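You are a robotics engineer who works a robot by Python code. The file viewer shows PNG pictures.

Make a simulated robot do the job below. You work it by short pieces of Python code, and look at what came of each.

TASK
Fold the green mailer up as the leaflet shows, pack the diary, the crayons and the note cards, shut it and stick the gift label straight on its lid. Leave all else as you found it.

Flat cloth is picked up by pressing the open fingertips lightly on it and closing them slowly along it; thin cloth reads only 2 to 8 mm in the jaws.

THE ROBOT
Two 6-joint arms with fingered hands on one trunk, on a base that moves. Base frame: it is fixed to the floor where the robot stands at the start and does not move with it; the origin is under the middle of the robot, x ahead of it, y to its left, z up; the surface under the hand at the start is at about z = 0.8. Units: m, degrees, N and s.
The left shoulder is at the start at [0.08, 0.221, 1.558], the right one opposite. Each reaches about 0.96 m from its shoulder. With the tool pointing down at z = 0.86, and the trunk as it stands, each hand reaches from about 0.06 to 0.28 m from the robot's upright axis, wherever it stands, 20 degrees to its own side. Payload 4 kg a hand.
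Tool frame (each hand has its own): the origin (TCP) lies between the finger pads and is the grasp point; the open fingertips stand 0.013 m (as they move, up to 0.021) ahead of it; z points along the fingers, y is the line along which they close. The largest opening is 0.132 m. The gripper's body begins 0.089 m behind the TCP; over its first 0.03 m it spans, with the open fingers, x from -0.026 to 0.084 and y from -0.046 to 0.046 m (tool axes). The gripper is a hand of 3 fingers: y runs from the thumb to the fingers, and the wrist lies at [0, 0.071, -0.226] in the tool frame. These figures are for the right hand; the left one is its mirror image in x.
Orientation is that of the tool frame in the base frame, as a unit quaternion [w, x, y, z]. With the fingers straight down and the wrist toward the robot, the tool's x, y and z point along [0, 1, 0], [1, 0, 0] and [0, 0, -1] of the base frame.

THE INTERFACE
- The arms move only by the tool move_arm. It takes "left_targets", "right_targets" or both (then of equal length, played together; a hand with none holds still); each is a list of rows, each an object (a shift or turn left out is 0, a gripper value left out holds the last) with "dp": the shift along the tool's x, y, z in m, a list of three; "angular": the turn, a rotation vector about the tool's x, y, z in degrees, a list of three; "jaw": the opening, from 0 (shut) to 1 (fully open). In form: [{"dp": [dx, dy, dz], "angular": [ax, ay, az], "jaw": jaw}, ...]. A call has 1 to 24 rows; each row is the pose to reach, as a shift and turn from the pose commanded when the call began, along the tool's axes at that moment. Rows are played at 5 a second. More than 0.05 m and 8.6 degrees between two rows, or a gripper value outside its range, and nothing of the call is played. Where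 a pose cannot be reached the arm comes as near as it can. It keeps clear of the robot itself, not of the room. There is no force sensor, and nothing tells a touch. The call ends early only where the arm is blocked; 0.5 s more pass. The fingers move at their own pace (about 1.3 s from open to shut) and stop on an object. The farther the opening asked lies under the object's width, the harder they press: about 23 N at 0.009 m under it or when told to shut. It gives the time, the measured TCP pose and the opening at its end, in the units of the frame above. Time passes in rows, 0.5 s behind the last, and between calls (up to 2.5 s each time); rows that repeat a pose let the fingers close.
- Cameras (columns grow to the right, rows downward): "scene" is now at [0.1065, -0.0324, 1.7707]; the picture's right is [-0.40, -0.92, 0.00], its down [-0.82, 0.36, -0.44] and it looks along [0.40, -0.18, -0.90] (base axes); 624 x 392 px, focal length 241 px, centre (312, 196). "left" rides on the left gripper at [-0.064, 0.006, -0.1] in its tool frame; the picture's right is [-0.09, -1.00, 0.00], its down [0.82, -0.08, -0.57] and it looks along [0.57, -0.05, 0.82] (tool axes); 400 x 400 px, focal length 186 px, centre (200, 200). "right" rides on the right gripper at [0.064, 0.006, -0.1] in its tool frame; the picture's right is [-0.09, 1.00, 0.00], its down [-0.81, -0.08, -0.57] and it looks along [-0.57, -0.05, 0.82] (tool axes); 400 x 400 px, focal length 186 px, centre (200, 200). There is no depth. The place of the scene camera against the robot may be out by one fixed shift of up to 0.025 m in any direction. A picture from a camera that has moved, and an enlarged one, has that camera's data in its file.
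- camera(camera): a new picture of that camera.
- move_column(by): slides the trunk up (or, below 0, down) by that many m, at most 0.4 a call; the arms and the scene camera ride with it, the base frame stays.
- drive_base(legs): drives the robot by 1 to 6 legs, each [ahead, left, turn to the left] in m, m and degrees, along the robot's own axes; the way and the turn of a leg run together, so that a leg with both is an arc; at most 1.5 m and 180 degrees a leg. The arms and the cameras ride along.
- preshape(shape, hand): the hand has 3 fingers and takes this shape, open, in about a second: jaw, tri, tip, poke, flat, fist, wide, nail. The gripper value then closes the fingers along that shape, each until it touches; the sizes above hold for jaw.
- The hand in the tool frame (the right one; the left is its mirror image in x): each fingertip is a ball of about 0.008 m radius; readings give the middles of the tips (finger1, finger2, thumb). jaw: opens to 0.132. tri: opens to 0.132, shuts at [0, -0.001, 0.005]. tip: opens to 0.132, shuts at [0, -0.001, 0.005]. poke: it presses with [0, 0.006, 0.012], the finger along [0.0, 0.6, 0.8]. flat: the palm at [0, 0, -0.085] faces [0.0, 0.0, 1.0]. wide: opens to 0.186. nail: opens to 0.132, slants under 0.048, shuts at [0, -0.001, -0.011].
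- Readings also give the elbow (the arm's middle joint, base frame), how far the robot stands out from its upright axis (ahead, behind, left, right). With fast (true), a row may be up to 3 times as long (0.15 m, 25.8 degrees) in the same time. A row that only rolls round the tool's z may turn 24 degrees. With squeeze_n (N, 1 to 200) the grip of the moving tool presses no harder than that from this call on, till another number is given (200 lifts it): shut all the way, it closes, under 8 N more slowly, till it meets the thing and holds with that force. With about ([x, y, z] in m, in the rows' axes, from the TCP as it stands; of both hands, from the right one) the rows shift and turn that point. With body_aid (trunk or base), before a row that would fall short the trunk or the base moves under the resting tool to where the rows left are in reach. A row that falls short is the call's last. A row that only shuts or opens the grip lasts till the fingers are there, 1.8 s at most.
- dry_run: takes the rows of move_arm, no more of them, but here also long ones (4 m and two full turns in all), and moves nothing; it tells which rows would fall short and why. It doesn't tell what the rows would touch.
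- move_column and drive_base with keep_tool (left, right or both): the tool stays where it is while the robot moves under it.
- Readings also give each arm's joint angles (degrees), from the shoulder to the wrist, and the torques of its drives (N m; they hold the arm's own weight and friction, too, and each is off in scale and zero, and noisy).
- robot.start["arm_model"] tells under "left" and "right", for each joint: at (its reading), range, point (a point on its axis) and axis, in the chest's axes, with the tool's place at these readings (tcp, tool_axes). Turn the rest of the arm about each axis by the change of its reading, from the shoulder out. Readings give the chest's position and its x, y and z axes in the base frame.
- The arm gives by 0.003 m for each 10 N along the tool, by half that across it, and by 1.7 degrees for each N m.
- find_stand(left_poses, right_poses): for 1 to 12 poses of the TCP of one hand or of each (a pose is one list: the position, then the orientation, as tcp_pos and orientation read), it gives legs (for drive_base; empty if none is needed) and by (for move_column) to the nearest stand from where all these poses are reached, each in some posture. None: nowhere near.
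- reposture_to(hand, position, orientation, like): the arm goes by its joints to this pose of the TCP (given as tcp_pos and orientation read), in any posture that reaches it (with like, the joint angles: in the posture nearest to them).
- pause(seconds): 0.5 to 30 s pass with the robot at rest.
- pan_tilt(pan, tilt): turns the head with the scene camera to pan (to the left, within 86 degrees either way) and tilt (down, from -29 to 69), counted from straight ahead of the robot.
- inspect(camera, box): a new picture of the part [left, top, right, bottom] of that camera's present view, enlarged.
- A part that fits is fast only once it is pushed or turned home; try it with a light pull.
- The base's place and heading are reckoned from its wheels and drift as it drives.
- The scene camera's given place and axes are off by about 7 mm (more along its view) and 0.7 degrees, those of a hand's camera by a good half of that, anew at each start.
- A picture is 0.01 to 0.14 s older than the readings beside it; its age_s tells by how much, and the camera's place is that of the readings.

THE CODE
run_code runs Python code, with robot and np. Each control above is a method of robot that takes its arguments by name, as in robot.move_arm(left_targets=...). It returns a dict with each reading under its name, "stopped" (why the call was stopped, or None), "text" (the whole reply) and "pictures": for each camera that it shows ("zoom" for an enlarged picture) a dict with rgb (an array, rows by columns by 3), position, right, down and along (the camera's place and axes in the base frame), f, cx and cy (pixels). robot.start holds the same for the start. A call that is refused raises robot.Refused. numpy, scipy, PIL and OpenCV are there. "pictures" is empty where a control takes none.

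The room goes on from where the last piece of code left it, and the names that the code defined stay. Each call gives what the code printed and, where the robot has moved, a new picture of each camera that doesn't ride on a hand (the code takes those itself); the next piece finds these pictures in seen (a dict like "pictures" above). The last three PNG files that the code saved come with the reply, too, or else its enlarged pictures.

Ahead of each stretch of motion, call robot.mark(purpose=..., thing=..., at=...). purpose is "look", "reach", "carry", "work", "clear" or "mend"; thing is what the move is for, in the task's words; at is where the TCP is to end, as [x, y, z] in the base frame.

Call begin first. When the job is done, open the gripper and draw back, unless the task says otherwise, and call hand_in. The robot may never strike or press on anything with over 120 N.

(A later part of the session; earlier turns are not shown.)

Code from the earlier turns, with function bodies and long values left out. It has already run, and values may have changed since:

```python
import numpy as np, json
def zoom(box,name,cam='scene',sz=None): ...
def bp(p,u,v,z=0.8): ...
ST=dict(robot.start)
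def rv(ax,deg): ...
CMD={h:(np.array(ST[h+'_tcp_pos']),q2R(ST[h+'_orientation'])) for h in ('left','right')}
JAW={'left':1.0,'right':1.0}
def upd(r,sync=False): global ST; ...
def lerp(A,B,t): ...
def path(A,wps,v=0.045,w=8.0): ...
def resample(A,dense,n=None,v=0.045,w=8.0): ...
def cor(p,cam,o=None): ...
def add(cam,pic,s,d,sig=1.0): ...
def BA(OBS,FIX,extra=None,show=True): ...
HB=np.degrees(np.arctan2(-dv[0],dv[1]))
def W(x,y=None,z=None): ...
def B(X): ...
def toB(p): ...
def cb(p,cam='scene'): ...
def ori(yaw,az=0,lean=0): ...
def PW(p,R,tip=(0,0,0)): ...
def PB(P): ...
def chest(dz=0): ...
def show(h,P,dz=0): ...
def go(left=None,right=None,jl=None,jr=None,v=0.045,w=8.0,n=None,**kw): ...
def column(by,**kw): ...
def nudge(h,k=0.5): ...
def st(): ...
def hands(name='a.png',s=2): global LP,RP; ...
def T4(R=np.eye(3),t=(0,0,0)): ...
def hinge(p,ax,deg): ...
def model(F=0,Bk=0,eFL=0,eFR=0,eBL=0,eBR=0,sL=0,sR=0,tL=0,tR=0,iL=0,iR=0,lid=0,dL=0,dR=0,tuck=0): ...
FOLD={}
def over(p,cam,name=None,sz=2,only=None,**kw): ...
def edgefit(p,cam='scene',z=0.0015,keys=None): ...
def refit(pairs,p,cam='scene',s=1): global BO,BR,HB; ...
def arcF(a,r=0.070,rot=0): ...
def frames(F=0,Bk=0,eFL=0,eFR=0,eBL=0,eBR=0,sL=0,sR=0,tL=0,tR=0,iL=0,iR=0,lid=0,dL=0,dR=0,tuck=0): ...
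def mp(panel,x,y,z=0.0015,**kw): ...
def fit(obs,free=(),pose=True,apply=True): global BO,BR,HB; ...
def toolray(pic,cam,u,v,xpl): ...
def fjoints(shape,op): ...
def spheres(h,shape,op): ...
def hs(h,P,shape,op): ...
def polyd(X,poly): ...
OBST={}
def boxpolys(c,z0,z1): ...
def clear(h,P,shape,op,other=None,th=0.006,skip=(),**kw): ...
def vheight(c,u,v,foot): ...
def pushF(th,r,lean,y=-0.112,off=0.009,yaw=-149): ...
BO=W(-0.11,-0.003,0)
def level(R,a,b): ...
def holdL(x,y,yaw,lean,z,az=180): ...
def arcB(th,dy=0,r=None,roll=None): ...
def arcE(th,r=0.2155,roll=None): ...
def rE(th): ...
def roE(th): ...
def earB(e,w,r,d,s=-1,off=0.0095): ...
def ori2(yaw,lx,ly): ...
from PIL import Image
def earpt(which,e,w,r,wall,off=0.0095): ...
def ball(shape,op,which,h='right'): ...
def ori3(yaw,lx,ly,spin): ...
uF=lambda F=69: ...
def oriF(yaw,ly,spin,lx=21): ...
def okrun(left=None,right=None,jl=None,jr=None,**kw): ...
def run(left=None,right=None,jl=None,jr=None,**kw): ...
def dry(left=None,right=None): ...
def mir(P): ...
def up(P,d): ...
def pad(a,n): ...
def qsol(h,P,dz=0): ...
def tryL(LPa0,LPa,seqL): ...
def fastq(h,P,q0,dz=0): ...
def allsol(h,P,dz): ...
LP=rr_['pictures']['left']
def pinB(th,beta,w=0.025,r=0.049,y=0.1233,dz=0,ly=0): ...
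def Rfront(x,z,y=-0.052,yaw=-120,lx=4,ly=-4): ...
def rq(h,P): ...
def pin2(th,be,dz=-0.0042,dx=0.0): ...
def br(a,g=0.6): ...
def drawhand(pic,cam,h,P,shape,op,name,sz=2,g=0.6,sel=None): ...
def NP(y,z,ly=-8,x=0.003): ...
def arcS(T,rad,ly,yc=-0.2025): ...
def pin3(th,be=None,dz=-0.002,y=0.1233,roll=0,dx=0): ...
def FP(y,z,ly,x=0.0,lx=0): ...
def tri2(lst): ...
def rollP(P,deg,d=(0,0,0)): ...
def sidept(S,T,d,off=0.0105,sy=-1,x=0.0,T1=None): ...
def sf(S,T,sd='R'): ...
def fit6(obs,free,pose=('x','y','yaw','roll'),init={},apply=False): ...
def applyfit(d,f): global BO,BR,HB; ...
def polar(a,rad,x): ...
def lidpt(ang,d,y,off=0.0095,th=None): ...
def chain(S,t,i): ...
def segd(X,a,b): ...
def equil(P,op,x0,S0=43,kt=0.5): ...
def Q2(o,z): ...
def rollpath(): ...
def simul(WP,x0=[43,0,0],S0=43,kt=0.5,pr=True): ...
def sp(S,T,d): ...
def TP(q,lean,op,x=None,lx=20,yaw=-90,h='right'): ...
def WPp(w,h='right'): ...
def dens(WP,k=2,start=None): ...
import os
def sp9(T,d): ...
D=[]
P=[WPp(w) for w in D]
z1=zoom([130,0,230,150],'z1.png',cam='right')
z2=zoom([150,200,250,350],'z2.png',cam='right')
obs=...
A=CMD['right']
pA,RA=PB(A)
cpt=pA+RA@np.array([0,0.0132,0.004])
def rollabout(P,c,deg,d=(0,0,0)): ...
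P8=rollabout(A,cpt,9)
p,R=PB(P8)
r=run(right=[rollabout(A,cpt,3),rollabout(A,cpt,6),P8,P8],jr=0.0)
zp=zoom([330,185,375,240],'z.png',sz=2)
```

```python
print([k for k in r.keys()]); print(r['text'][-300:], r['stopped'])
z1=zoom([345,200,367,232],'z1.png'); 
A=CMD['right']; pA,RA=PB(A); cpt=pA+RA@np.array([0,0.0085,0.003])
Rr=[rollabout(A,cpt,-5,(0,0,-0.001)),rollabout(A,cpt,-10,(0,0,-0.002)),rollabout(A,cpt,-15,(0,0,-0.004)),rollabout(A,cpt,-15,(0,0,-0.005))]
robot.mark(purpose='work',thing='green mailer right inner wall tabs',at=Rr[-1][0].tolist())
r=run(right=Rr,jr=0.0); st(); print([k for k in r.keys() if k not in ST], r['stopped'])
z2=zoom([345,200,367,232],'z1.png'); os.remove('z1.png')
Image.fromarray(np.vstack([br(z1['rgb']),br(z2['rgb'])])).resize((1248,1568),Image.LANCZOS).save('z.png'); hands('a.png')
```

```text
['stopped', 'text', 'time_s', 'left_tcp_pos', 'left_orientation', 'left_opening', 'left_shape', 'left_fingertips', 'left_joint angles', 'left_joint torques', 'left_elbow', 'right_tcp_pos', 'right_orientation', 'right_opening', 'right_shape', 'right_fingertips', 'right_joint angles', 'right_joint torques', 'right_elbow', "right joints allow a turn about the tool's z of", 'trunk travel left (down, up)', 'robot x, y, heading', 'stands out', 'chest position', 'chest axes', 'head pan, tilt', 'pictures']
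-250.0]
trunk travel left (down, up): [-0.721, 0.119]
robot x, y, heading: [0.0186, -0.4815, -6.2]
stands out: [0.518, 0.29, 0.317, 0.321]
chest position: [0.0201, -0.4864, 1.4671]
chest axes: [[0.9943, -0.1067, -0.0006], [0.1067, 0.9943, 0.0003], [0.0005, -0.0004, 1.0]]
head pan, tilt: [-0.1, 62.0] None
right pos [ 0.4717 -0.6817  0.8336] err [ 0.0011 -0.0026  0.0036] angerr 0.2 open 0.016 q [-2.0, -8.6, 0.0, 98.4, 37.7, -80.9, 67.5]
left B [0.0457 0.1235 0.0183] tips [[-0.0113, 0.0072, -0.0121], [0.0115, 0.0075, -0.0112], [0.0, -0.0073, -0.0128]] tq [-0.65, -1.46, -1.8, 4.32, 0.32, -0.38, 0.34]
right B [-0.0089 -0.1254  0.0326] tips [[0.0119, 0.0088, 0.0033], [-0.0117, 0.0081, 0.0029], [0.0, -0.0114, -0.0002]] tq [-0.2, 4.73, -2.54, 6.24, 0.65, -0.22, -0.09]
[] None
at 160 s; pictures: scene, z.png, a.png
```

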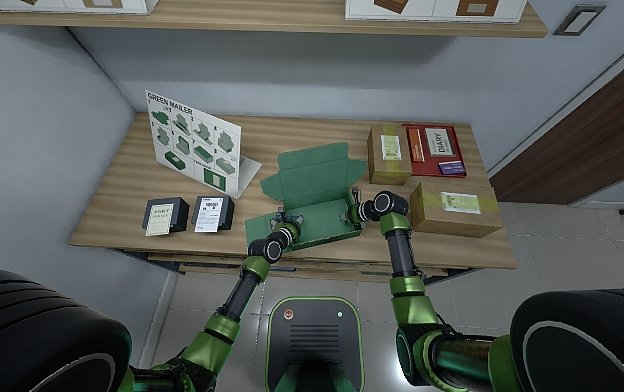

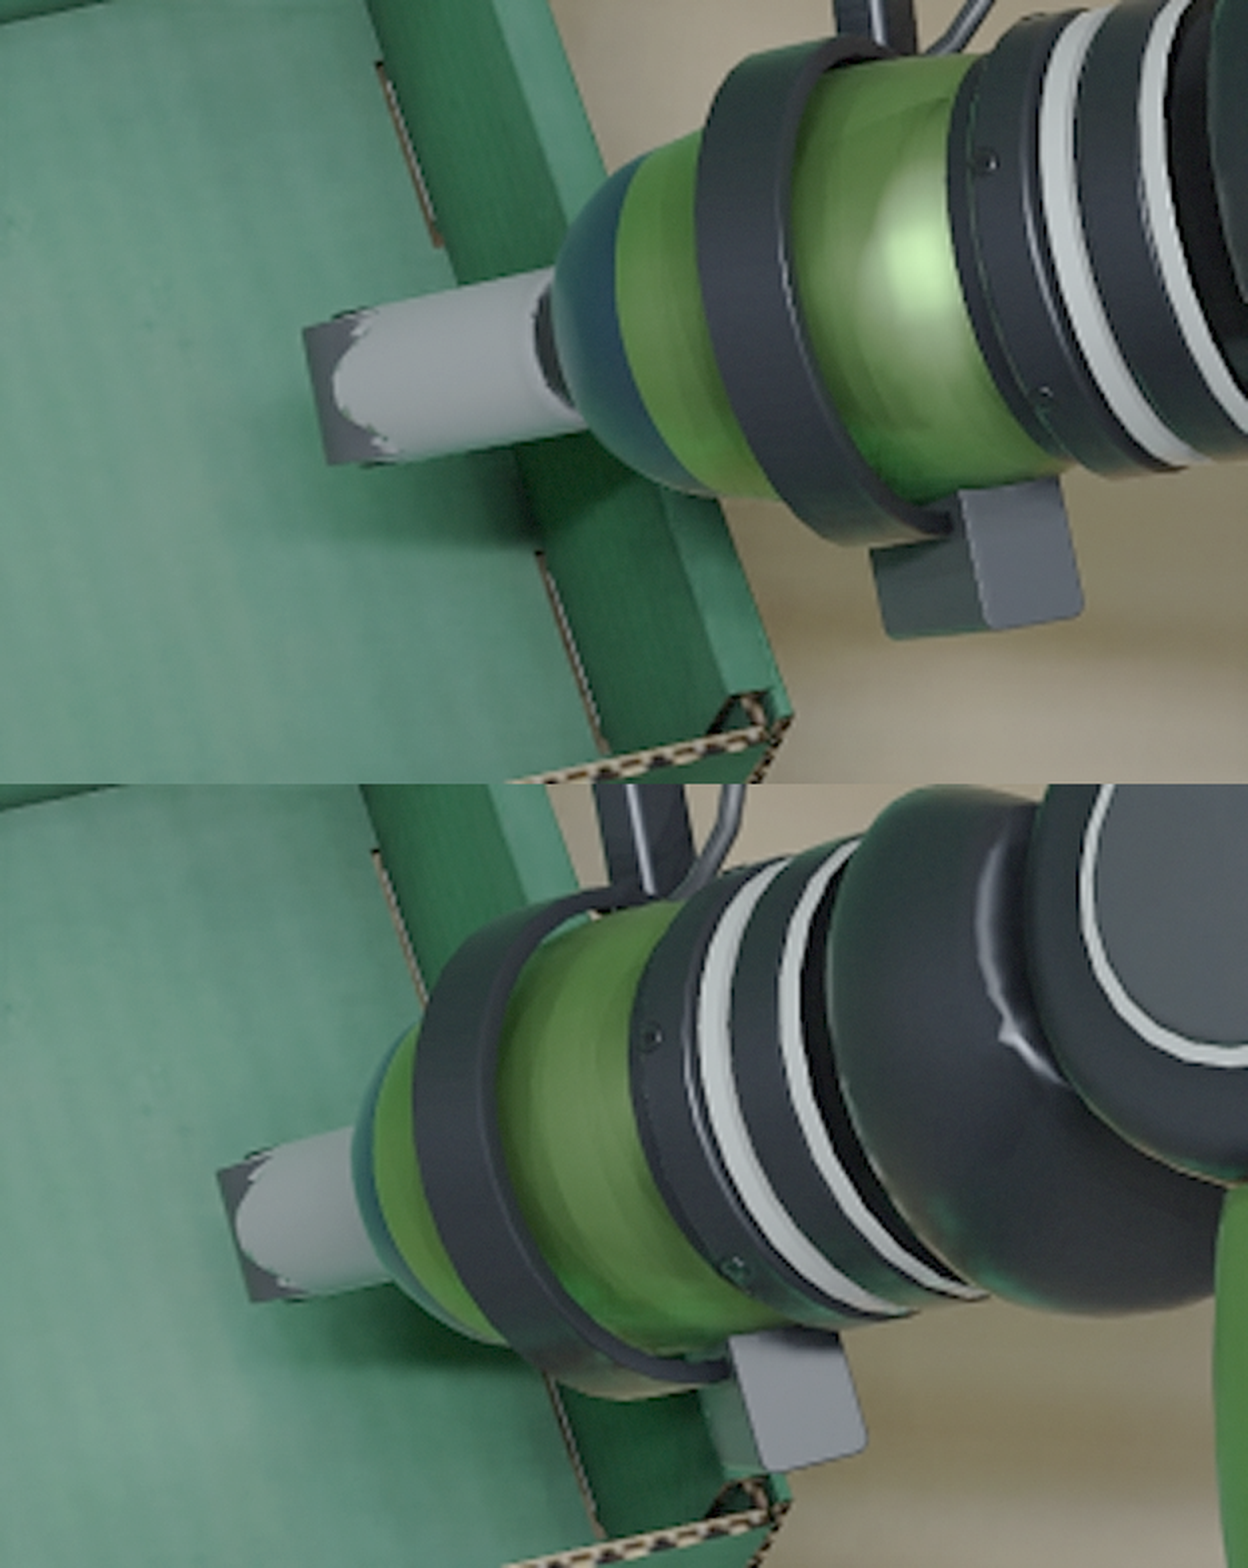

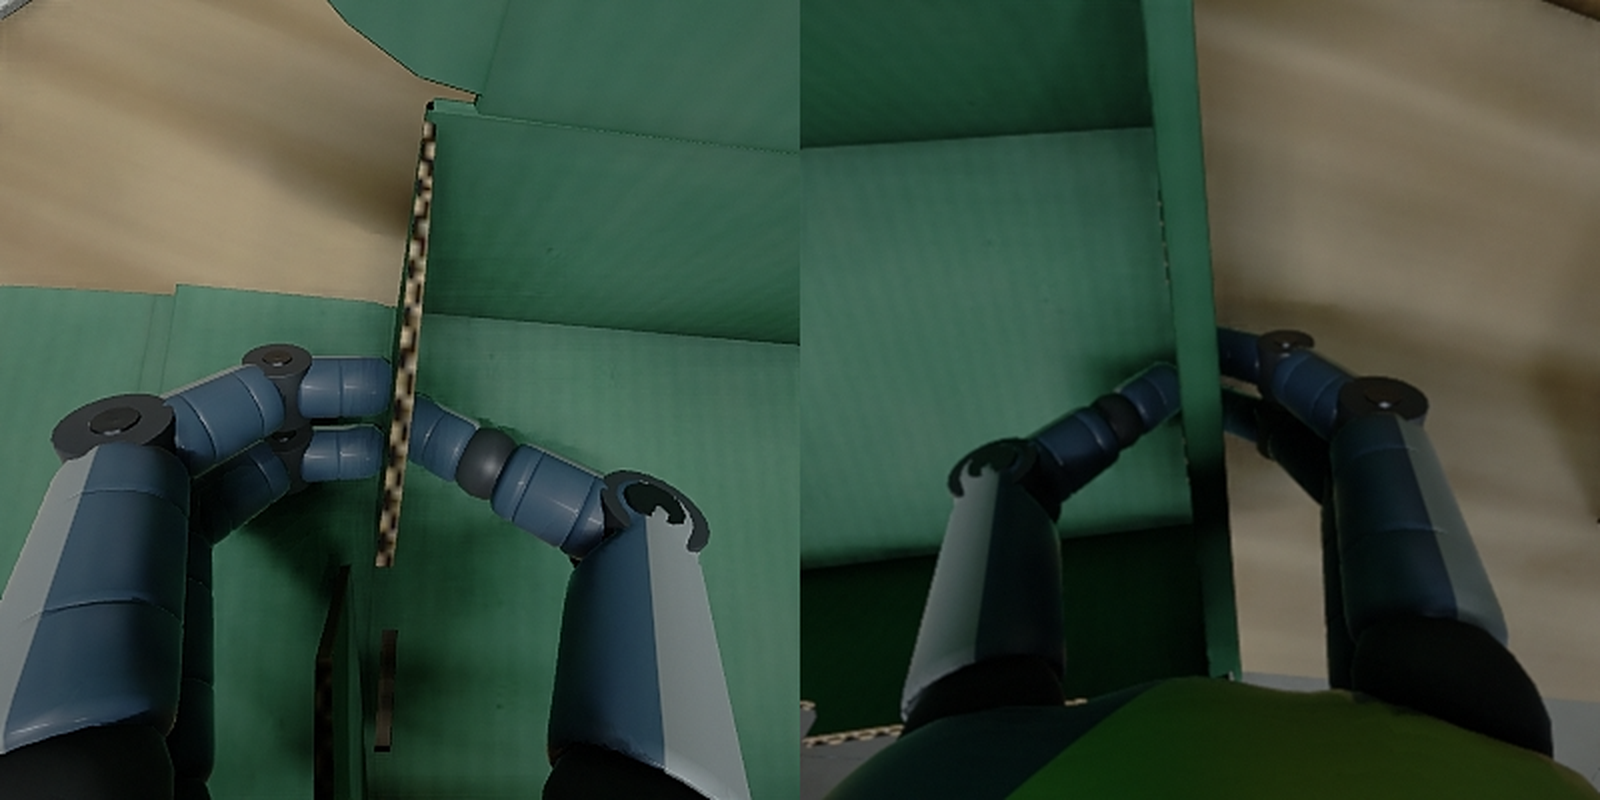

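```python
A=CMD['right']; pA,RA=PB(A); print(pA)
R0=ori2(-90,12,0)
P1=PW((-0.008,-0.1235,0.036),ori2(-90,20,3),(0,0,0.004)); P2=PW((-0.008,-0.1235,0.050),ori2(-90,17,0),(0,0,0.004)); P3=PW((-0.008,-0.120,0.085),ori2(-90,12,0),(0,0,0.004)); P4=PW((-0.006,-0.100,0.102),ori2(-90,8,0),(0,0,0.004))
robot.mark(purpose='clear',thing='green mailer right side wall',at=P4[0].tolist())
r=run(right=[lerp(A,P1,0.3),P1,P2,P3,P4],jr=[0.03/0.132,0.05/0.132]); st()
zp=zoom([300,160,400,255],'z.png',sz=2); hands('a.png')
```

```text
[-0.0097 -0.1227  0.029 ]
right pos [ 0.4728 -0.6544  0.9064] err [ 0.0019  0.0018 -0.0006] angerr 0.4 open 0.0493 q [-4.1, -1.1, 0.0, 103.8, 40.9, -99.3, 86.2]
left B [0.0458 0.1238 0.0183] tips [[-0.0113, 0.0072, -0.0121], [0.0115, 0.0075, -0.0112], [0.0, -0.0073, -0.0128]] tq [-0.48, -0.27, -0.73, 4.78, 0.38, -0.31, 0.32]
right B [-0.0045 -0.0985  0.1054] tips [[0.0118, 0.0316, 0.0046], [-0.0117, 0.0327, 0.005], [0.0009, -0.0341, 0.0043]] tq [1.39, 10.18, -3.04, 8.41, 0.32, 0.03, 0.1]
at 162 s; pictures: scene, z.png, a.png
```

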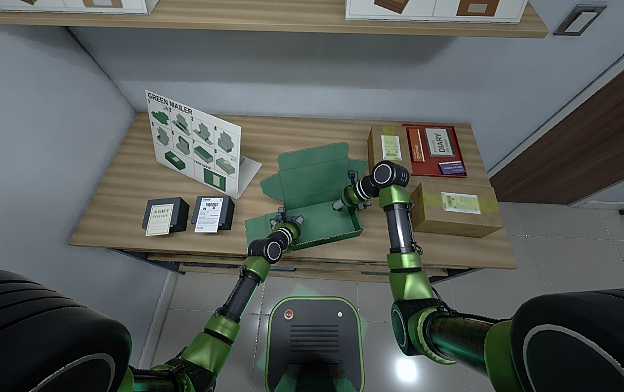

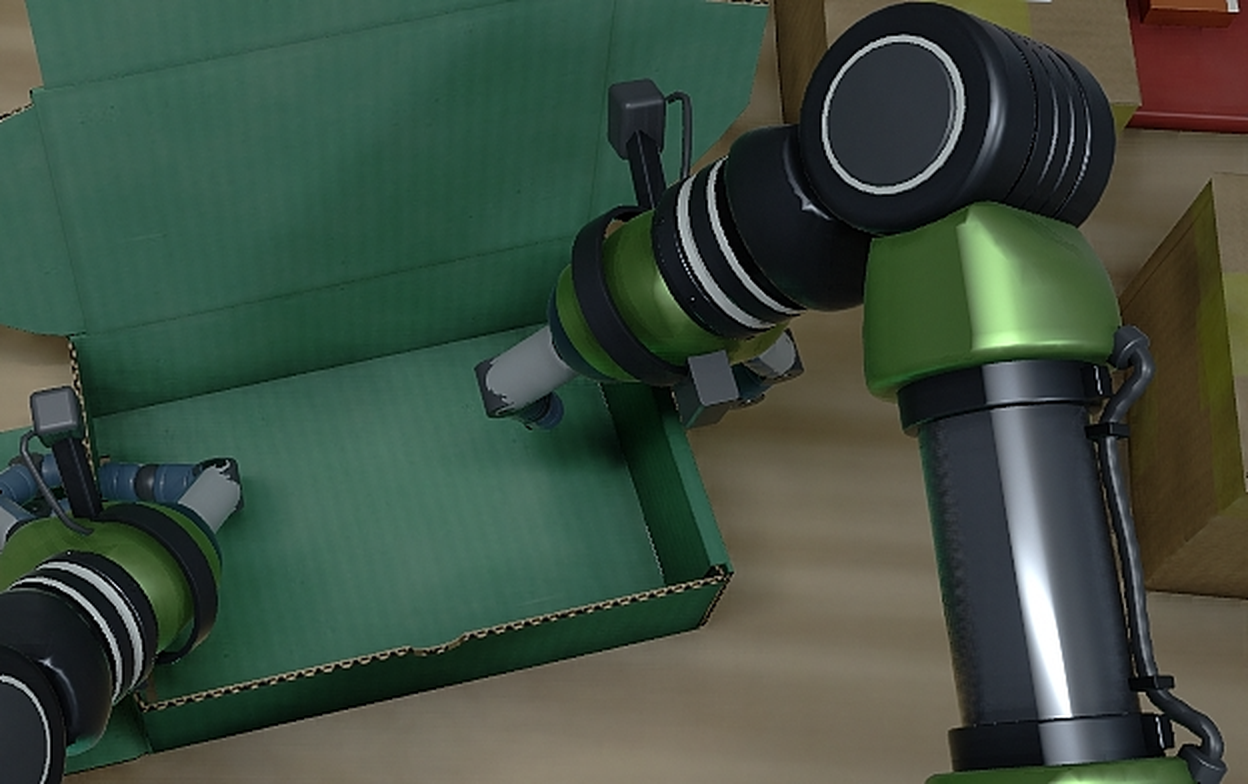

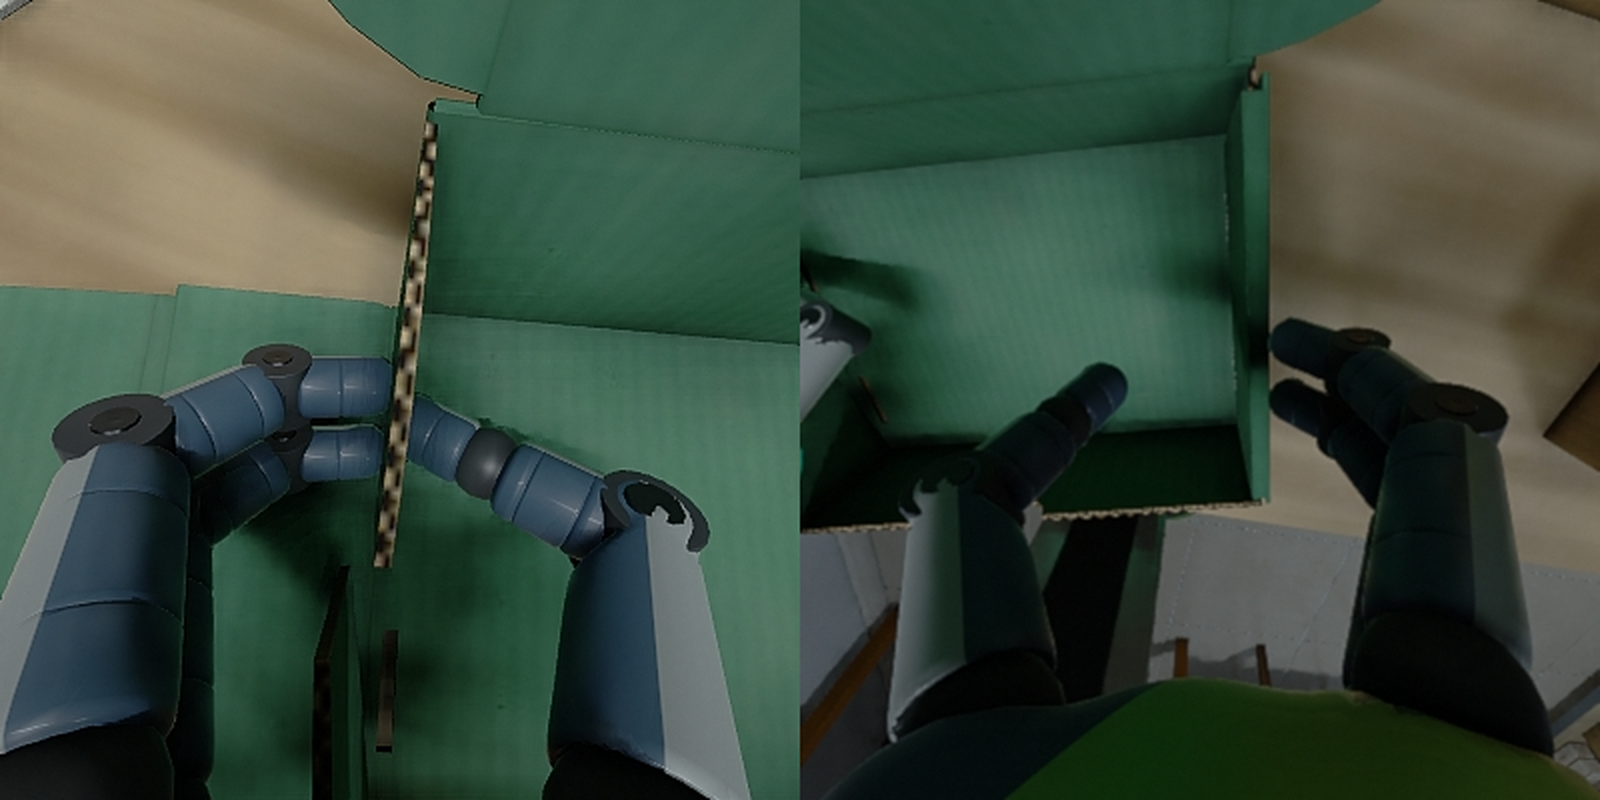

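```python
z1=zoom([190,25,260,150],'z1.png',cam='right'); z2=zoom([190,150,260,265],'z1.png',cam='right'); os.remove('z1.png')
Image.fromarray(np.hstack([br(z1['rgb']),br(z2['rgb'])])).resize((1600,800),Image.LANCZOS).save('r.png')
z3=zoom([345,210,370,240],'z.png',sz=2); Image.fromarray(br(z3['rgb'])).resize((1248,784),Image.LANCZOS).save('z.png')
```

```text
at 162 s; pictures: r.png, z.png
```

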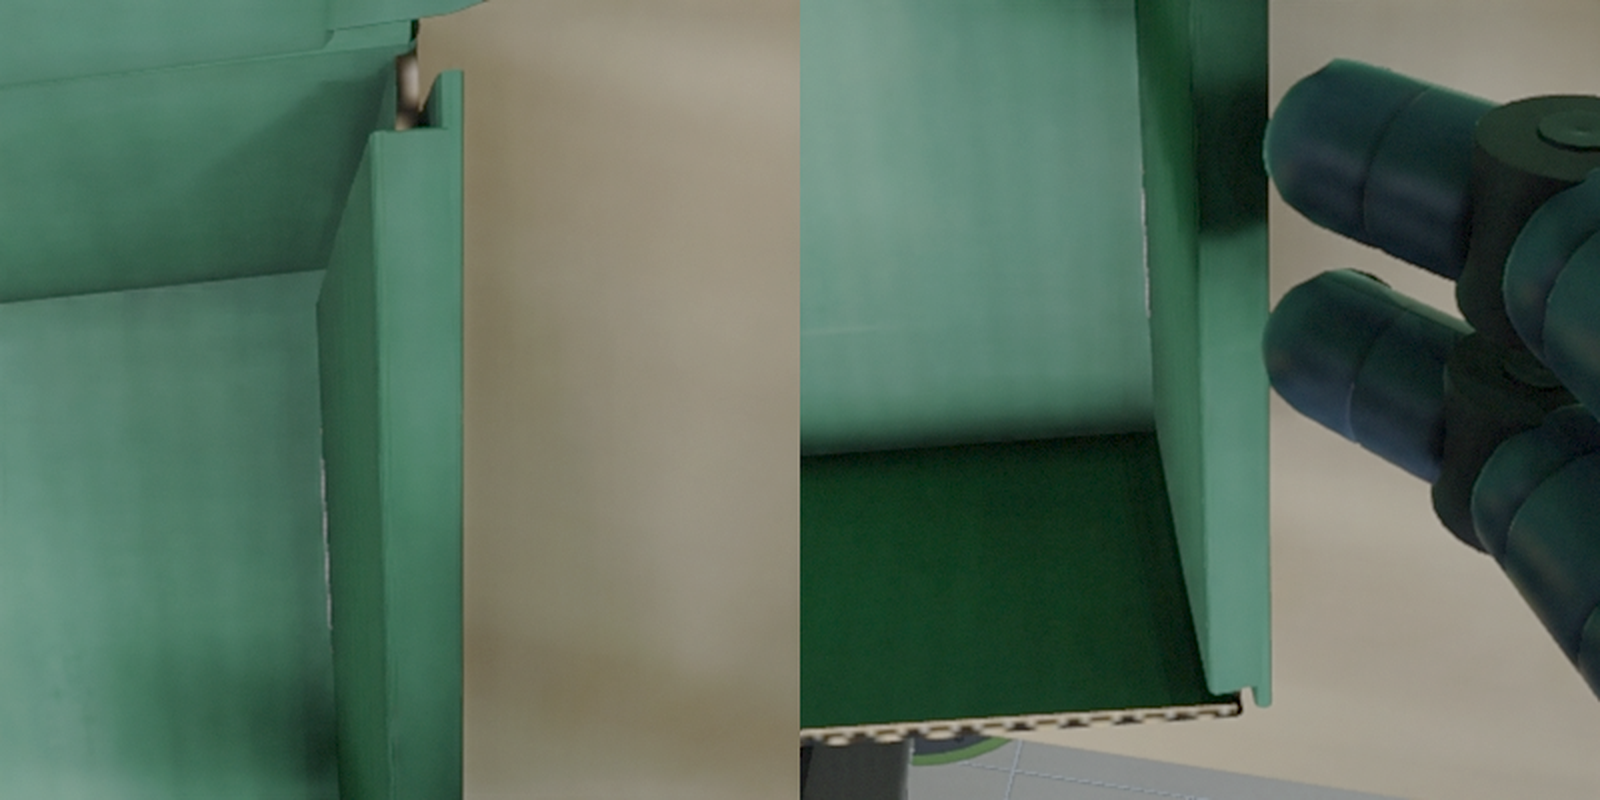

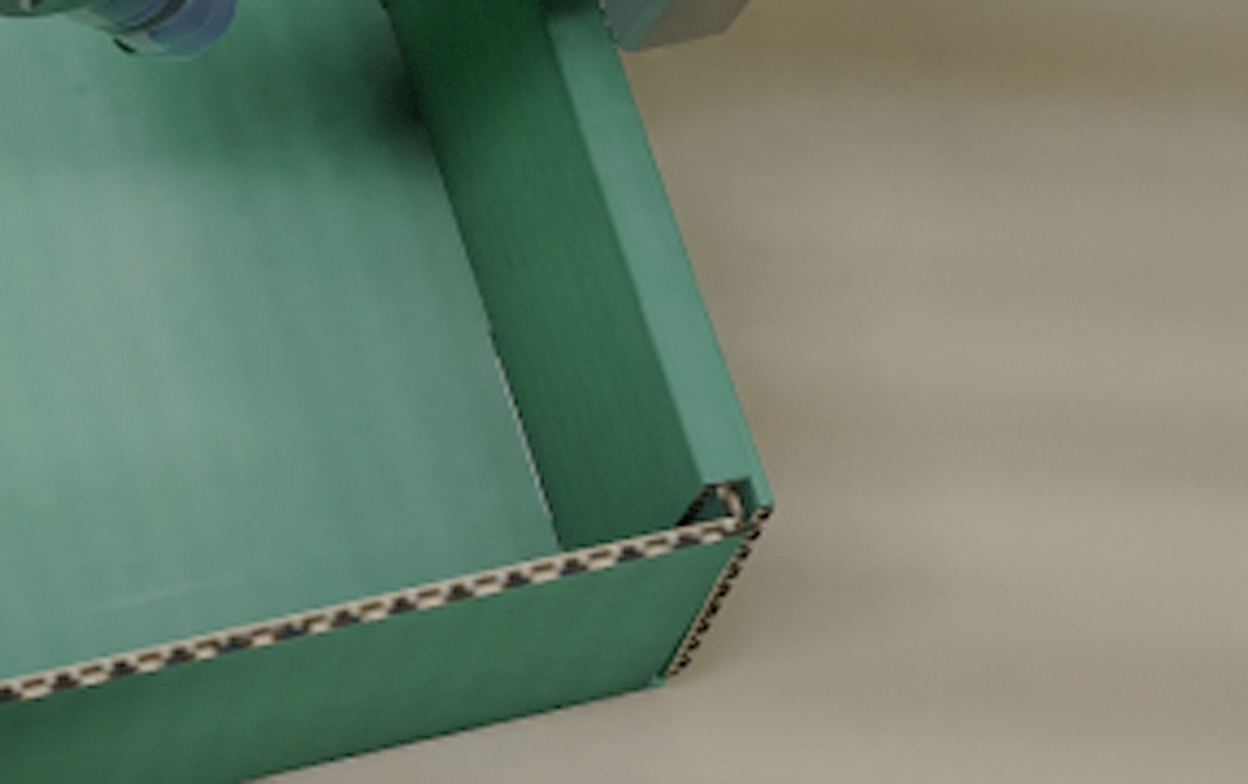

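```python
FOLD.update(sR=90,tR=90,iR=90,eFR=90,eBR=90)
obs=[(zp,'scene',2,[('back',0.1567,0.1233,73,339),('sR',0.0815,-0.202,612,231),('sR',-0.0815,-0.202,732,572),('base',-0.0815,-0.126,700,627),('front',-0.1567,0.1233,146,708),('base',-0.0815,0.126,148,750),('lid',0.3167,0.1145,34,90)][:1]+[('sR',-0.0815,-0.202,731,572),('base',-0.0815,-0.126,700,627),('front',-0.1567,0.1233,146,708),('base',-0.0815,0.126,148,750),('lid',0.3167,0.1145,34,90)]),
     (RP,'right',2,[('sR',0.0815,-0.202,466,74),('sR',-0.0815,-0.202,468,501),('back',0.1567,-0.1233,454,62)]),
     (LP,'left',2,[('sL',0.0815,0.202,177,286),('back',0.1567,0.1233,431,101)])]
d,f=fit6(obs,('Bk','F','sR','lid'),pose=('x','y','yaw'))
applyfit(d,f); print(BO,HB)
q=dict(RP); q['rgb']=br(RP['rgb']); over(q,'right','r.png',sz=2)
zq=zoom([225,195,325,275],'z.png',sz=2); over(zq,'scene','z.png',sz=2)
```

```text
{'x': -0.0, 'y': -0.2, 'yaw': -0.2} {'Bk': 85.7, 'F': 87.1, 'sR': 89.7, 'lid': -4.7}
[-1.6, -0.2, -1.7, -1.3, -1.5, -0.2, -2.1, 0.3, -0.6, 0.4, 0.4, -0.1, 0.6, 1.7, 0.5, -2.2, 1.4, -0.6, 2.4, 1.9, 1.1, 2.0]
[ 0.4653 -0.5564  0.801 ] 6.840913718439316
at 162 s; pictures: r.png, z.png
```

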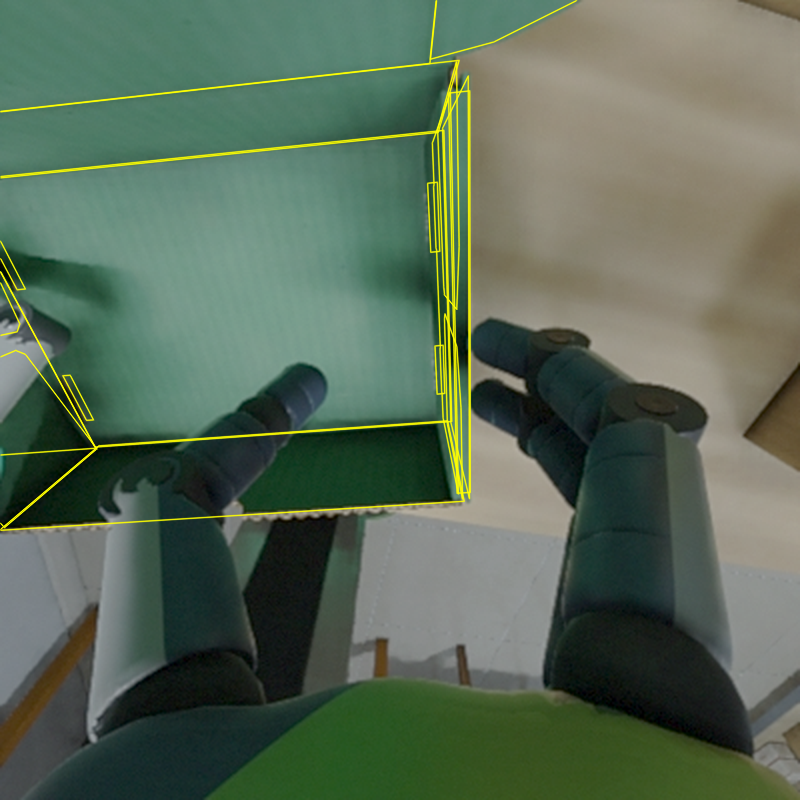

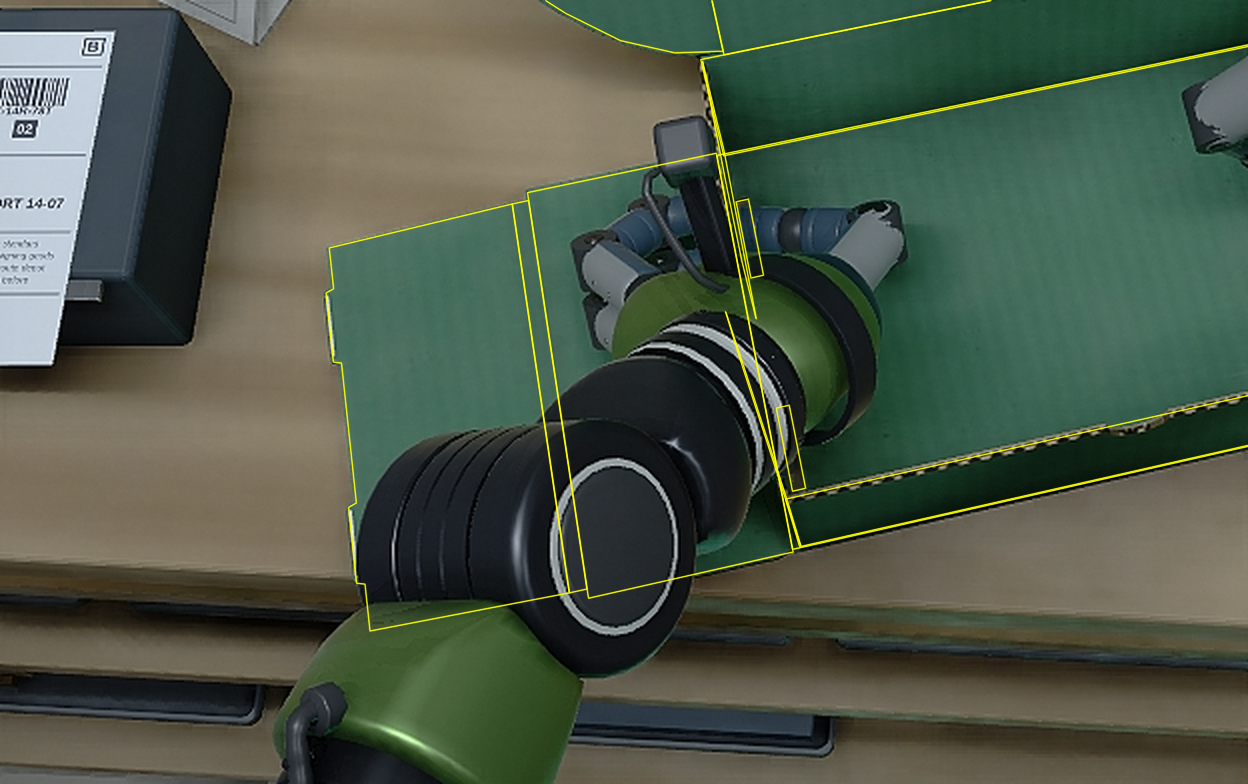

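```python
FF5=ball('jaw',0.05,'ff')
def RPs(x,y,z,lx=2,ly=0): return PW((x,y,z),ori2(-90,lx,ly),FF5)
Rr=[RPs(-0.012,-0.122,0.094,4),RPs(-0.014,-0.1205,0.087),RPs(-0.014,-0.1205,0.082),RPs(-0.014,-0.1205,0.079)]
print(clear('right',Rr[-1],'jaw',0.05,th=0.012))
z0=zoom([345,210,370,240],'z.png')
robot.mark(purpose='work',thing='green mailer right wall top',at=Rr[-1][0].tolist())
r=run(right=Rr); st()
z3=zoom([345,210,370,240],'z.png'); Image.fromarray(np.vstack([br(z0['rgb']),br(z3['rgb'])])).resize((1248,1568),Image.LANCZOS).save('z.png')
z1=zoom([190,0,270,150],'z1.png',cam='right'); z2=zoom([190,150,270,300],'z1.png',cam='right'); os.remove('z1.png')
Image.fromarray(np.hstack([br(z1['rgb']),br(z2['rgb'])])).resize((1600,800),Image.LANCZOS).save('r.png')
```

```text
['eFR-f2tip -0', 'eFR-f2dist 6', 'eFR-f1tip 10', 'eBR-f1tip 11', 'sR-f2tip -3', 'sR-f1tip -3', 'sR-f2dist 1', 'tR-f2tip -6', 'tR-f1tip -6', 'tR-f2dist 1', 'iR-f2tip -7', 'iR-f1tip -6', 'iR-f2dist 1']
right pos [ 0.4627 -0.6439  0.8898] err [0.0011 0.001  0.0048] angerr 0.9 open 0.0492 q [-6.4, 0.8, 0.0, 99.4, 39.9, -100.4, 90.0]
left B [0.0455 0.1242 0.0183] tips [[-0.0113, 0.0072, -0.0121], [0.0115, 0.0075, -0.0112], [0.0, -0.0073, -0.0128]] tq [-1.24, -1.77, -1.28, 5.71, 0.09, -0.48, 0.35]
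right B [-0.013  -0.0866  0.0888] tips [[0.012, 0.0303, 0.0052], [-0.0124, 0.0303, 0.0043], [0.0009, -0.0341, 0.0043]] tq [1.3, 5.77, -2.83, 4.73, -0.78, 0.07, -0.03]
at 163 s; pictures: scene, z.png, r.png
```

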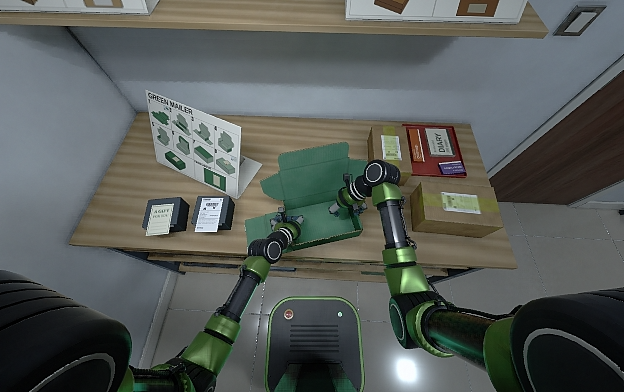

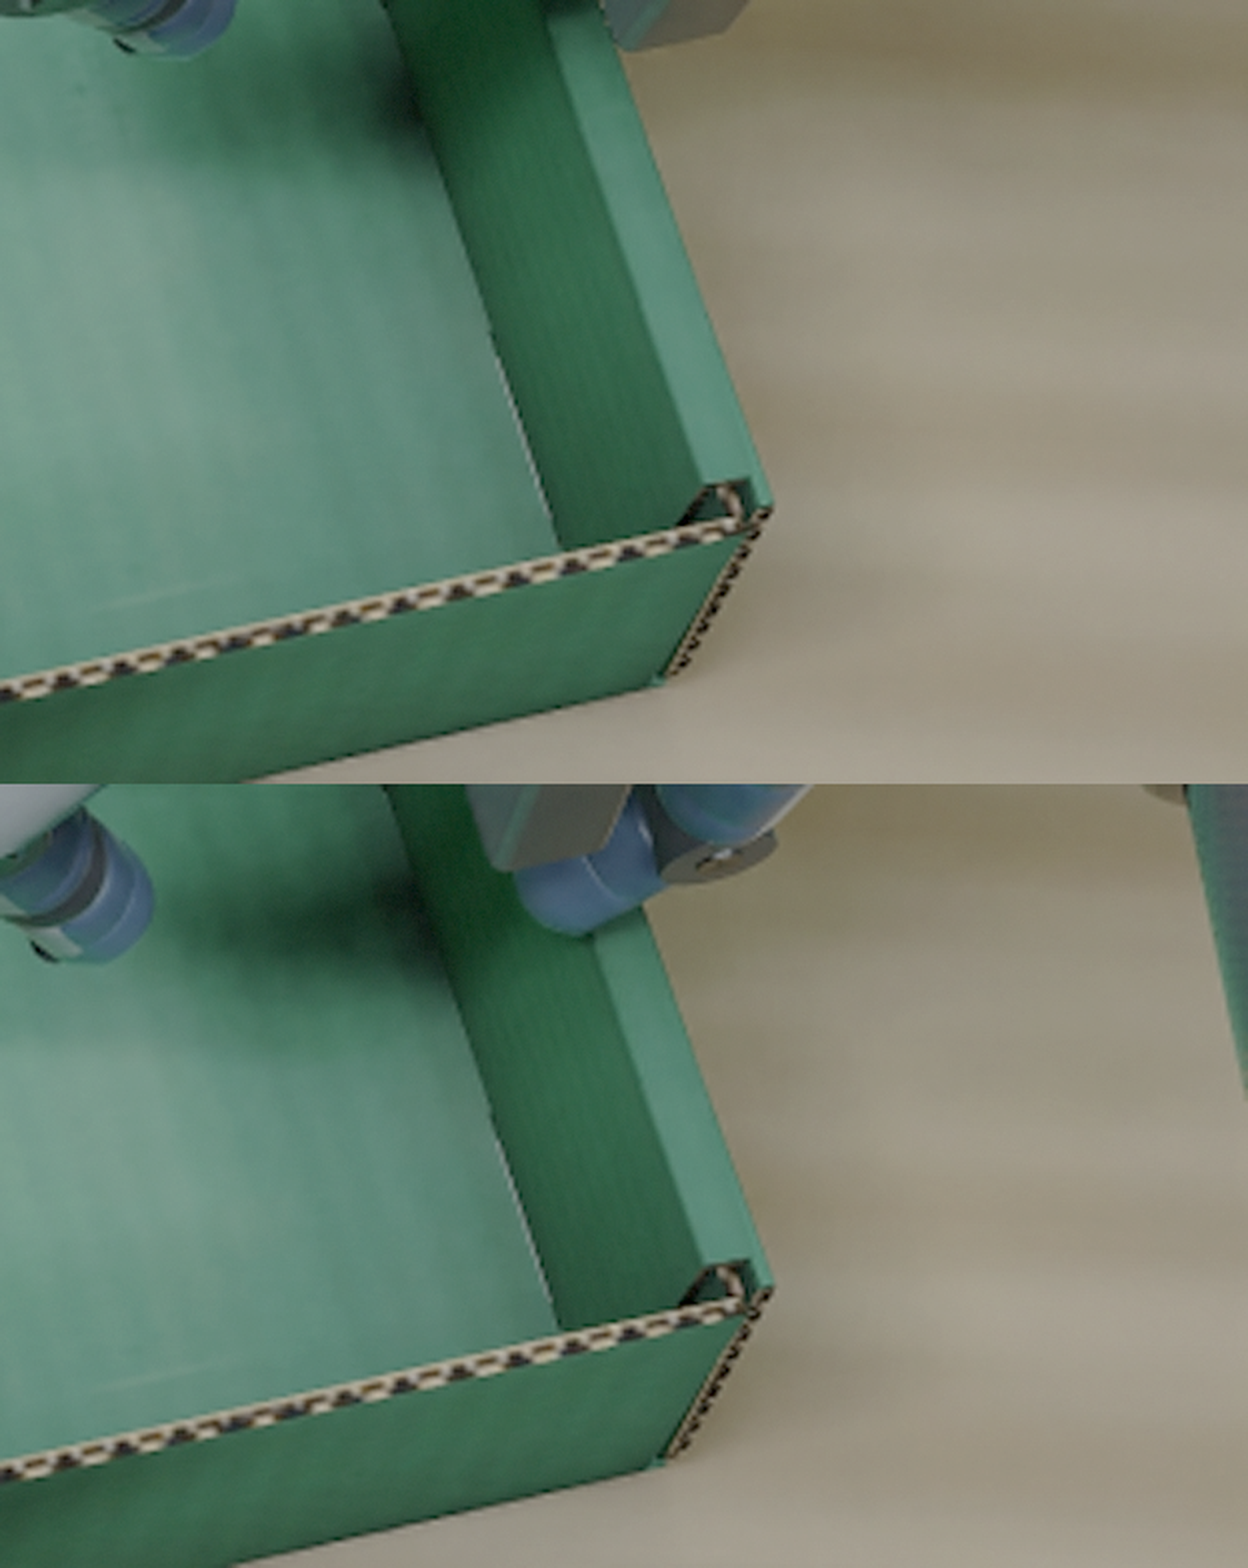

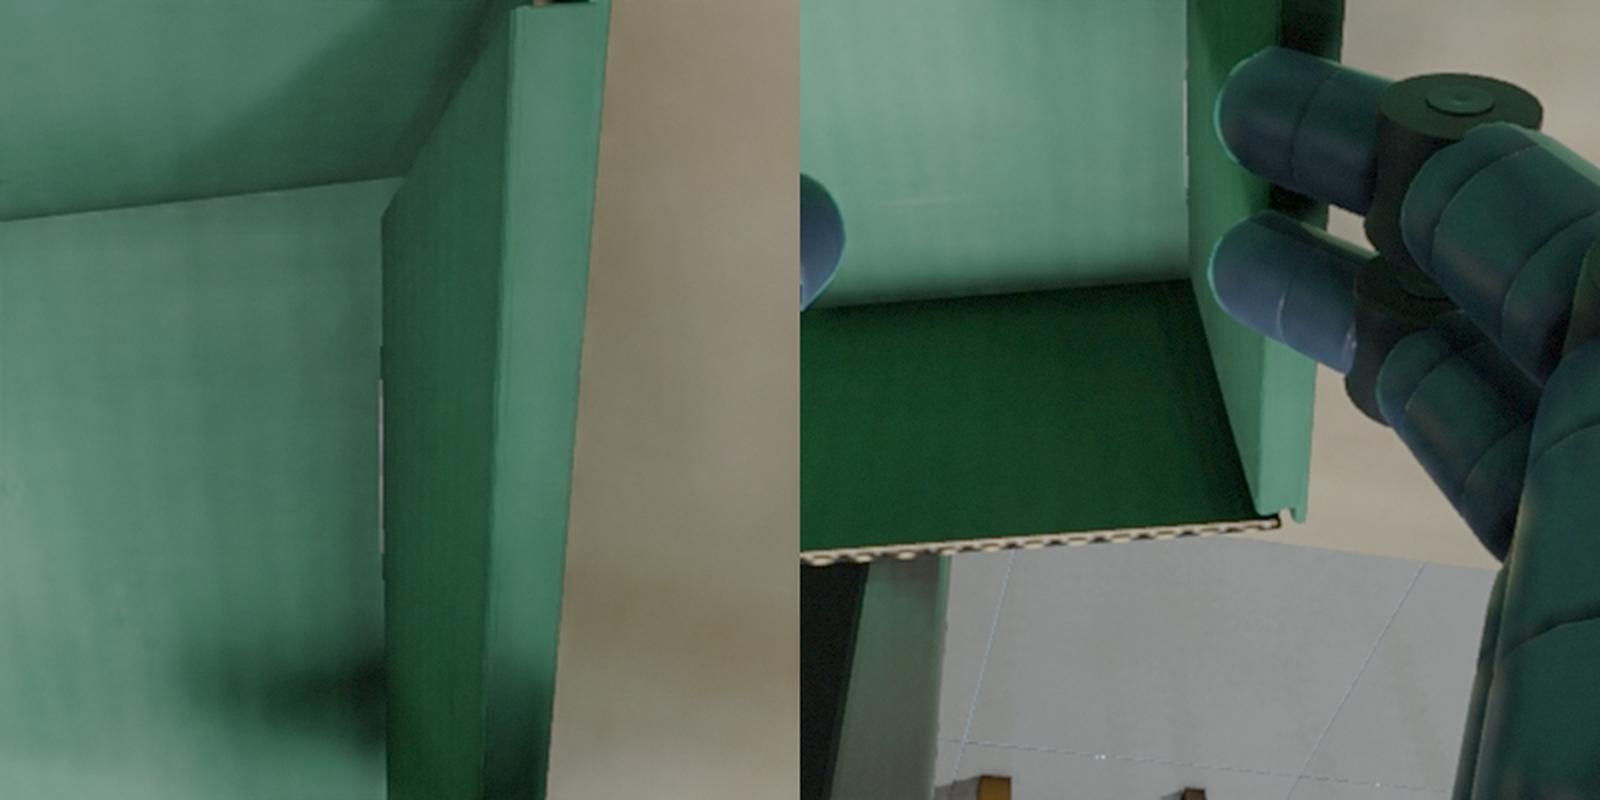

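```python
c=cb(zq,'scene')
for u,v in ((0,560),(340,577),(800,603),(1200,624)): print(np.round(bp(c,u/2,v/2,0.0),4))
for u,v in ((190,343),(230,95),(66,343)): print('disp',np.round(bp(c,u/2,v/2,0.0),4))
print([np.round(B(p),3).tolist() for p in OBST['disp'][1][:4]], [np.round(B(p),3).tolist() for p in OBST['disp'][3][:4]])
def RH(x,y,z,op=0.05): return PW((x,y,z),ori2(-90,0,0.7),(0,0,0.0046))
for x in (-0.015,-0.025): P=RH(x,-0.04,0.006); print(rq('right',P),clear('right',P,'jaw',0.05,th=0.015,other=('left',CMD['left'],'nail',0.03)))
```

```text
[-0.0196  0.4115 -0.    ]
[-0.0541  0.2899  0.    ]
[-0.1013  0.127   0.    ]
[-0.1414 -0.0133  0.    ]
disp [0.0496 0.3373 0.    ]
disp [0.153 0.314 0.   ]
disp [0.0604 0.3839 0.    ]
[[0.155, 0.313, 0.0], [0.199, 0.43, 0.0], [0.199, 0.43, 0.072], [0.155, 0.313, 0.072]] [[0.059, 0.483, 0.0], [0.015, 0.366, 0.0], [0.015, 0.366, 0.072], [0.059, 0.483, 0.072]]
[-13, 3, 0, 83, 39, -87, 88] ['base-thtip -5', 'base-f1tip -4', 'base-f2tip -4', 'iR-f1prox 13', 'iR-f2prox 13', 'table-thtip -3', 'HAND thprox-thprox 27']
[-13, 1, 0, 85, 39, -87, 88] ['base-thtip -5', 'base-f1tip -4', 'base-f2tip -4', 'iR-f1prox 13', 'iR-f2prox 13', 'table-thtip -3', 'HAND thprox-thprox 31']
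at 163 s; pictures: none, as the robot has not moved
```

```python
A=CMD['right']
Rr=[RPs(-0.014,-0.118,0.094),RH(-0.016,-0.062,0.100),RH(-0.018,-0.042,0.088),RH(-0.02,-0.04,0.055),RH(-0.02,-0.04,0.025),RH(-0.02,-0.04,0.011),RH(-0.02,-0.04,0.005)]
L0=CMD['left']; pL,RL=PB(L0)
L1=PW(pL+np.array([-0.002,0,0.008]),RL); L2=PW((0.025,0.125,0.075),ori2(90,38,0)); L3=PW((-0.005,0.150,0.105),ori2(90,28,6)); L4=PW((-0.04,0.215,0.10),ori2(90,14,16))
Lp=[L1]+resample(L1,path(L1,[L2,L3,L4],v=0.01,w=2),v=0.035,w=7)
for P in Lp: print(np.round(PB(P)[0],3),clear('left',P,'nail',0.035,other=('right',Rr[-1],'jaw',0.05),eFL=80,eBL=85))
print(clear('left',L4,'jaw',0.132,eFL=80,eBL=85))
for P in Rr: print(clear('right',P,'jaw',0.05,other=('left',L0,'nail',0.03)))
Ll=[L0]*7+Lp; jl=[0.0]*5+[0.02/0.132,0.035/0.132]
Rr2=Rr+[Rr[-1]]*4+[RH(-0.02-d_,-0.04,0.005) for d_ in (0.005,0.011,0.016,0.018)]
print(len(Ll),len(Rr2))
```

```text
[0.043 0.124 0.023] ['front-block 3', 'eFL-palm -1', 'HAND thprox-thprox 26']
[0.032 0.124 0.055] ['HAND thprox-thprox 35']
[0.019 0.13  0.081] []
[0.002 0.144 0.098] []
[-0.013  0.165  0.104] []
[-0.027  0.19   0.102] []
[-0.04   0.215  0.1  ] []
[]
[]
[]
[]
[]
['HAND thprox-thprox 34']
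['base-thtip 0', 'base-f1tip 1', 'base-f2tip 1', 'table-thtip 2', 'HAND thprox-thprox 30']
['base-thtip -6', 'base-f1tip -5', 'base-f2tip -5', 'table-thtip -4', 'HAND thprox-thprox 29']
14 15
at 163 s; pictures: none, as the robot has not moved
```

```python
robot.mark(purpose='reach',thing='green mailer floor and left side wall',at=L4[0].tolist())
r=run(left=Ll,right=Rr2,jl=jl); st()
r=robot.preshape(shape='jaw',hand='left'); upd(r); JAW['left']=1.0
zp=zoom([230,150,400,275],'z.png',sz=2); hands('a.png')
```

```text
DRY FAIL left hand would fall short: row 14, 15 (row 14: the arm would meet the robot's body; short by 0.012 m and 3.0 degrees; the last pose is in reach with the trunk moved by 0.1 m; with body_aid the robot looks for a place from which the rows are in reach)
left fingertips at the last pose, as now bent (base frame): [[0.408, -0.337, 0.913], [0.385, -0.338, 0.907], [0.397, -0.351, 0.915]]
right fingertips at the last pose, as now bent (base frame): [[0.448, -0.63, 0.807], [0.424, -0.633, 0.808], [0.428, -0.567, 0.807]]

Traceback (most recent call last):
  File "code181", line 2, in <module>
    r=run(left=Ll,right=Rr2,jl=jl); st()
  File "code91", line 12, in run
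    if not okrun(left,right,jl,jr): raise RuntimeError('not reachable')
                                    ^^^^^^^^^^^^^^^^^^^^^^^^^^^^^^^^^^^
RuntimeError: not reachable
at 163 s; pictures: scene
```

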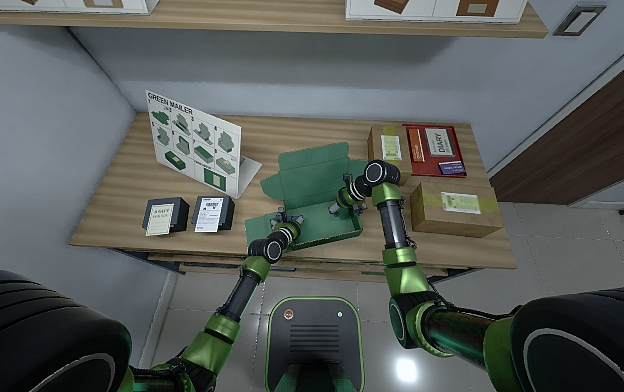

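```python
def LF(y,z,ly,x=-0.08,lx=0,op=0.06): return PW((x,y,z),ori2(90,lx,ly),ball('jaw',op,'ff','left'))
def TPL(w,x=-0.015,lx=15,dx=0):
    P=PW((x+dx,-0.126-w[0],w[1]),ori2(w[4],lx,-w[2]),ball('jaw',w[3],'th')); return mir(P)
def qs(h,P,dz=0,back=0,lft=0):
    hd=np.radians(ST['robot x, y, heading'][2]); sh=np.array([np.cos(hd),np.sin(hd),0])*back-np.array([-np.sin(hd),np.cos(hd),0])*lft
    q=qsol(h,(P[0]+sh,P[1]),dz); return None if q is None else [int(round(q[i])) for i in (1,3,5,6)]
for dz,back in ((0,0),(0.08,0),(0,0.06),(0.05,0.06),(0.0,0.1)):
    print('dz',dz,'back',back)
    for lx in (0,-8):
        print('  hook lx',lx,[qs('left',P,dz,back) for P in (LF(0.295,-0.012,25,lx=lx),LF(0.24,0.09,15,lx=lx),LF(0.135,0.145,8,lx=lx))])
    for lx in (5,15):
        print('  roll lx',lx,[qs('left',TPL(w,lx=lx,dx=-0.018),dz,back) for w in ([0.131,0.086,16,0.006,-95],[0.014,0.119,25,0.06,-95],[-0.047,0.091,23,0.05,-90],[-0.016,0.03,9,0.01,-90])])
    print('  right hold',qs('right',RH(-0.038,-0.04,0.005),dz,back))
```

```text
dz 0 back 0
  hook lx 0 [[-17, 93, -105, 67], [-23, 119, -95, 93], [-17, 125, -83, 122]]
  hook lx -8 [[-13, 90, -106, 76], [-18, 115, -100, 101], [-13, 121, -89, 126]]
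  roll lx 5 [[-18, 111, -100, 83], [-19, 112, -88, 91], [-17, 107, -77, 92], [-16, 103, -70, 98]]
  roll lx 15 [[-23, 114, -95, 72], [-24, 114, -84, 79], [-21, 109, -70, 81], [-20, 105, -60, 91]]
  right hold [-1, 87, -87, 88]
dz 0.08 back 0
  hook lx 0 [[-11, 74, -97, 55], [-22, 104, -87, 83], [-18, 112, -73, 113]]
  hook lx -8 [[-7, 70, -98, 63], [-17, 100, -92, 90], [-14, 109, -80, 116]]
  roll lx 5 [[-16, 96, -92, 73], [-17, 97, -83, 79], [-14, 91, -71, 79], [-12, 86, -61, 87]]
  roll lx 15 [[-20, 98, -88, 61], [-21, 98, -79, 67], [-18, 93, -65, 69], [-17, 89, -51, 79]]
  right hold [3, 69, -76, 78]
dz 0 back 0.06
  hook lx 0 [[-9, 87, -99, 72], [-14, 112, -94, 97], [-8, 117, -85, 121]]
  hook lx -8 [[-5, 83, -101, 79], [-9, 107, -98, 104], [-4, 112, -91, 125]]
  roll lx 5 [[-10, 104, -96, 87], [-10, 105, -86, 93], [-8, 99, -77, 93], [-7, 95, -72, 98]]
  roll lx 15 [[-15, 108, -91, 77], [-15, 107, -81, 83], [-12, 102, -71, 83], [-12, 98, -62, 91]]
  right hold [9, 76, -87, 85]
dz 0.05 back 0.06
  hook lx 0 [[-6, 75, -95, 64], [-14, 103, -89, 90], [-9, 110, -79, 115]]
  hook lx -8 [[-2, 70, -97, 71], [-9, 99, -94, 97], [-5, 105, -85, 119]]
  roll lx 5 [[-9, 95, -91, 80], [-10, 95, -83, 86], [-7, 89, -73, 85], [-5, 84, -66, 91]]
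  roll lx 15 [[-14, 98, -86, 70], [-14, 98, -78, 75], [-11, 92, -67, 75], [-10, 88, -57, 84]]
  right hold [11, 64, -80, 79]
dz 0.0 back 0.1
  hook lx 0 [[-4, 82, -96, 73], [-8, 106, -93, 98], [-2, 111, -86, 120]]
  hook lx -8 [[0, 77, -99, 80], [-4, 101, -97, 104], [2, 106, -91, 124]]
  roll lx 5 [[-4, 99, -94, 89], [-5, 99, -85, 94], [-2, 93, -77, 92], [0, 88, -72, 97]]
  roll lx 15 [[-9, 103, -89, 79], [-9, 102, -80, 84], [-6, 96, -71, 83], [-6, 93, -63, 90]]
  right hold [15, 67, -86, 83]
at 163 s; pictures: none, as the robot has not moved
```

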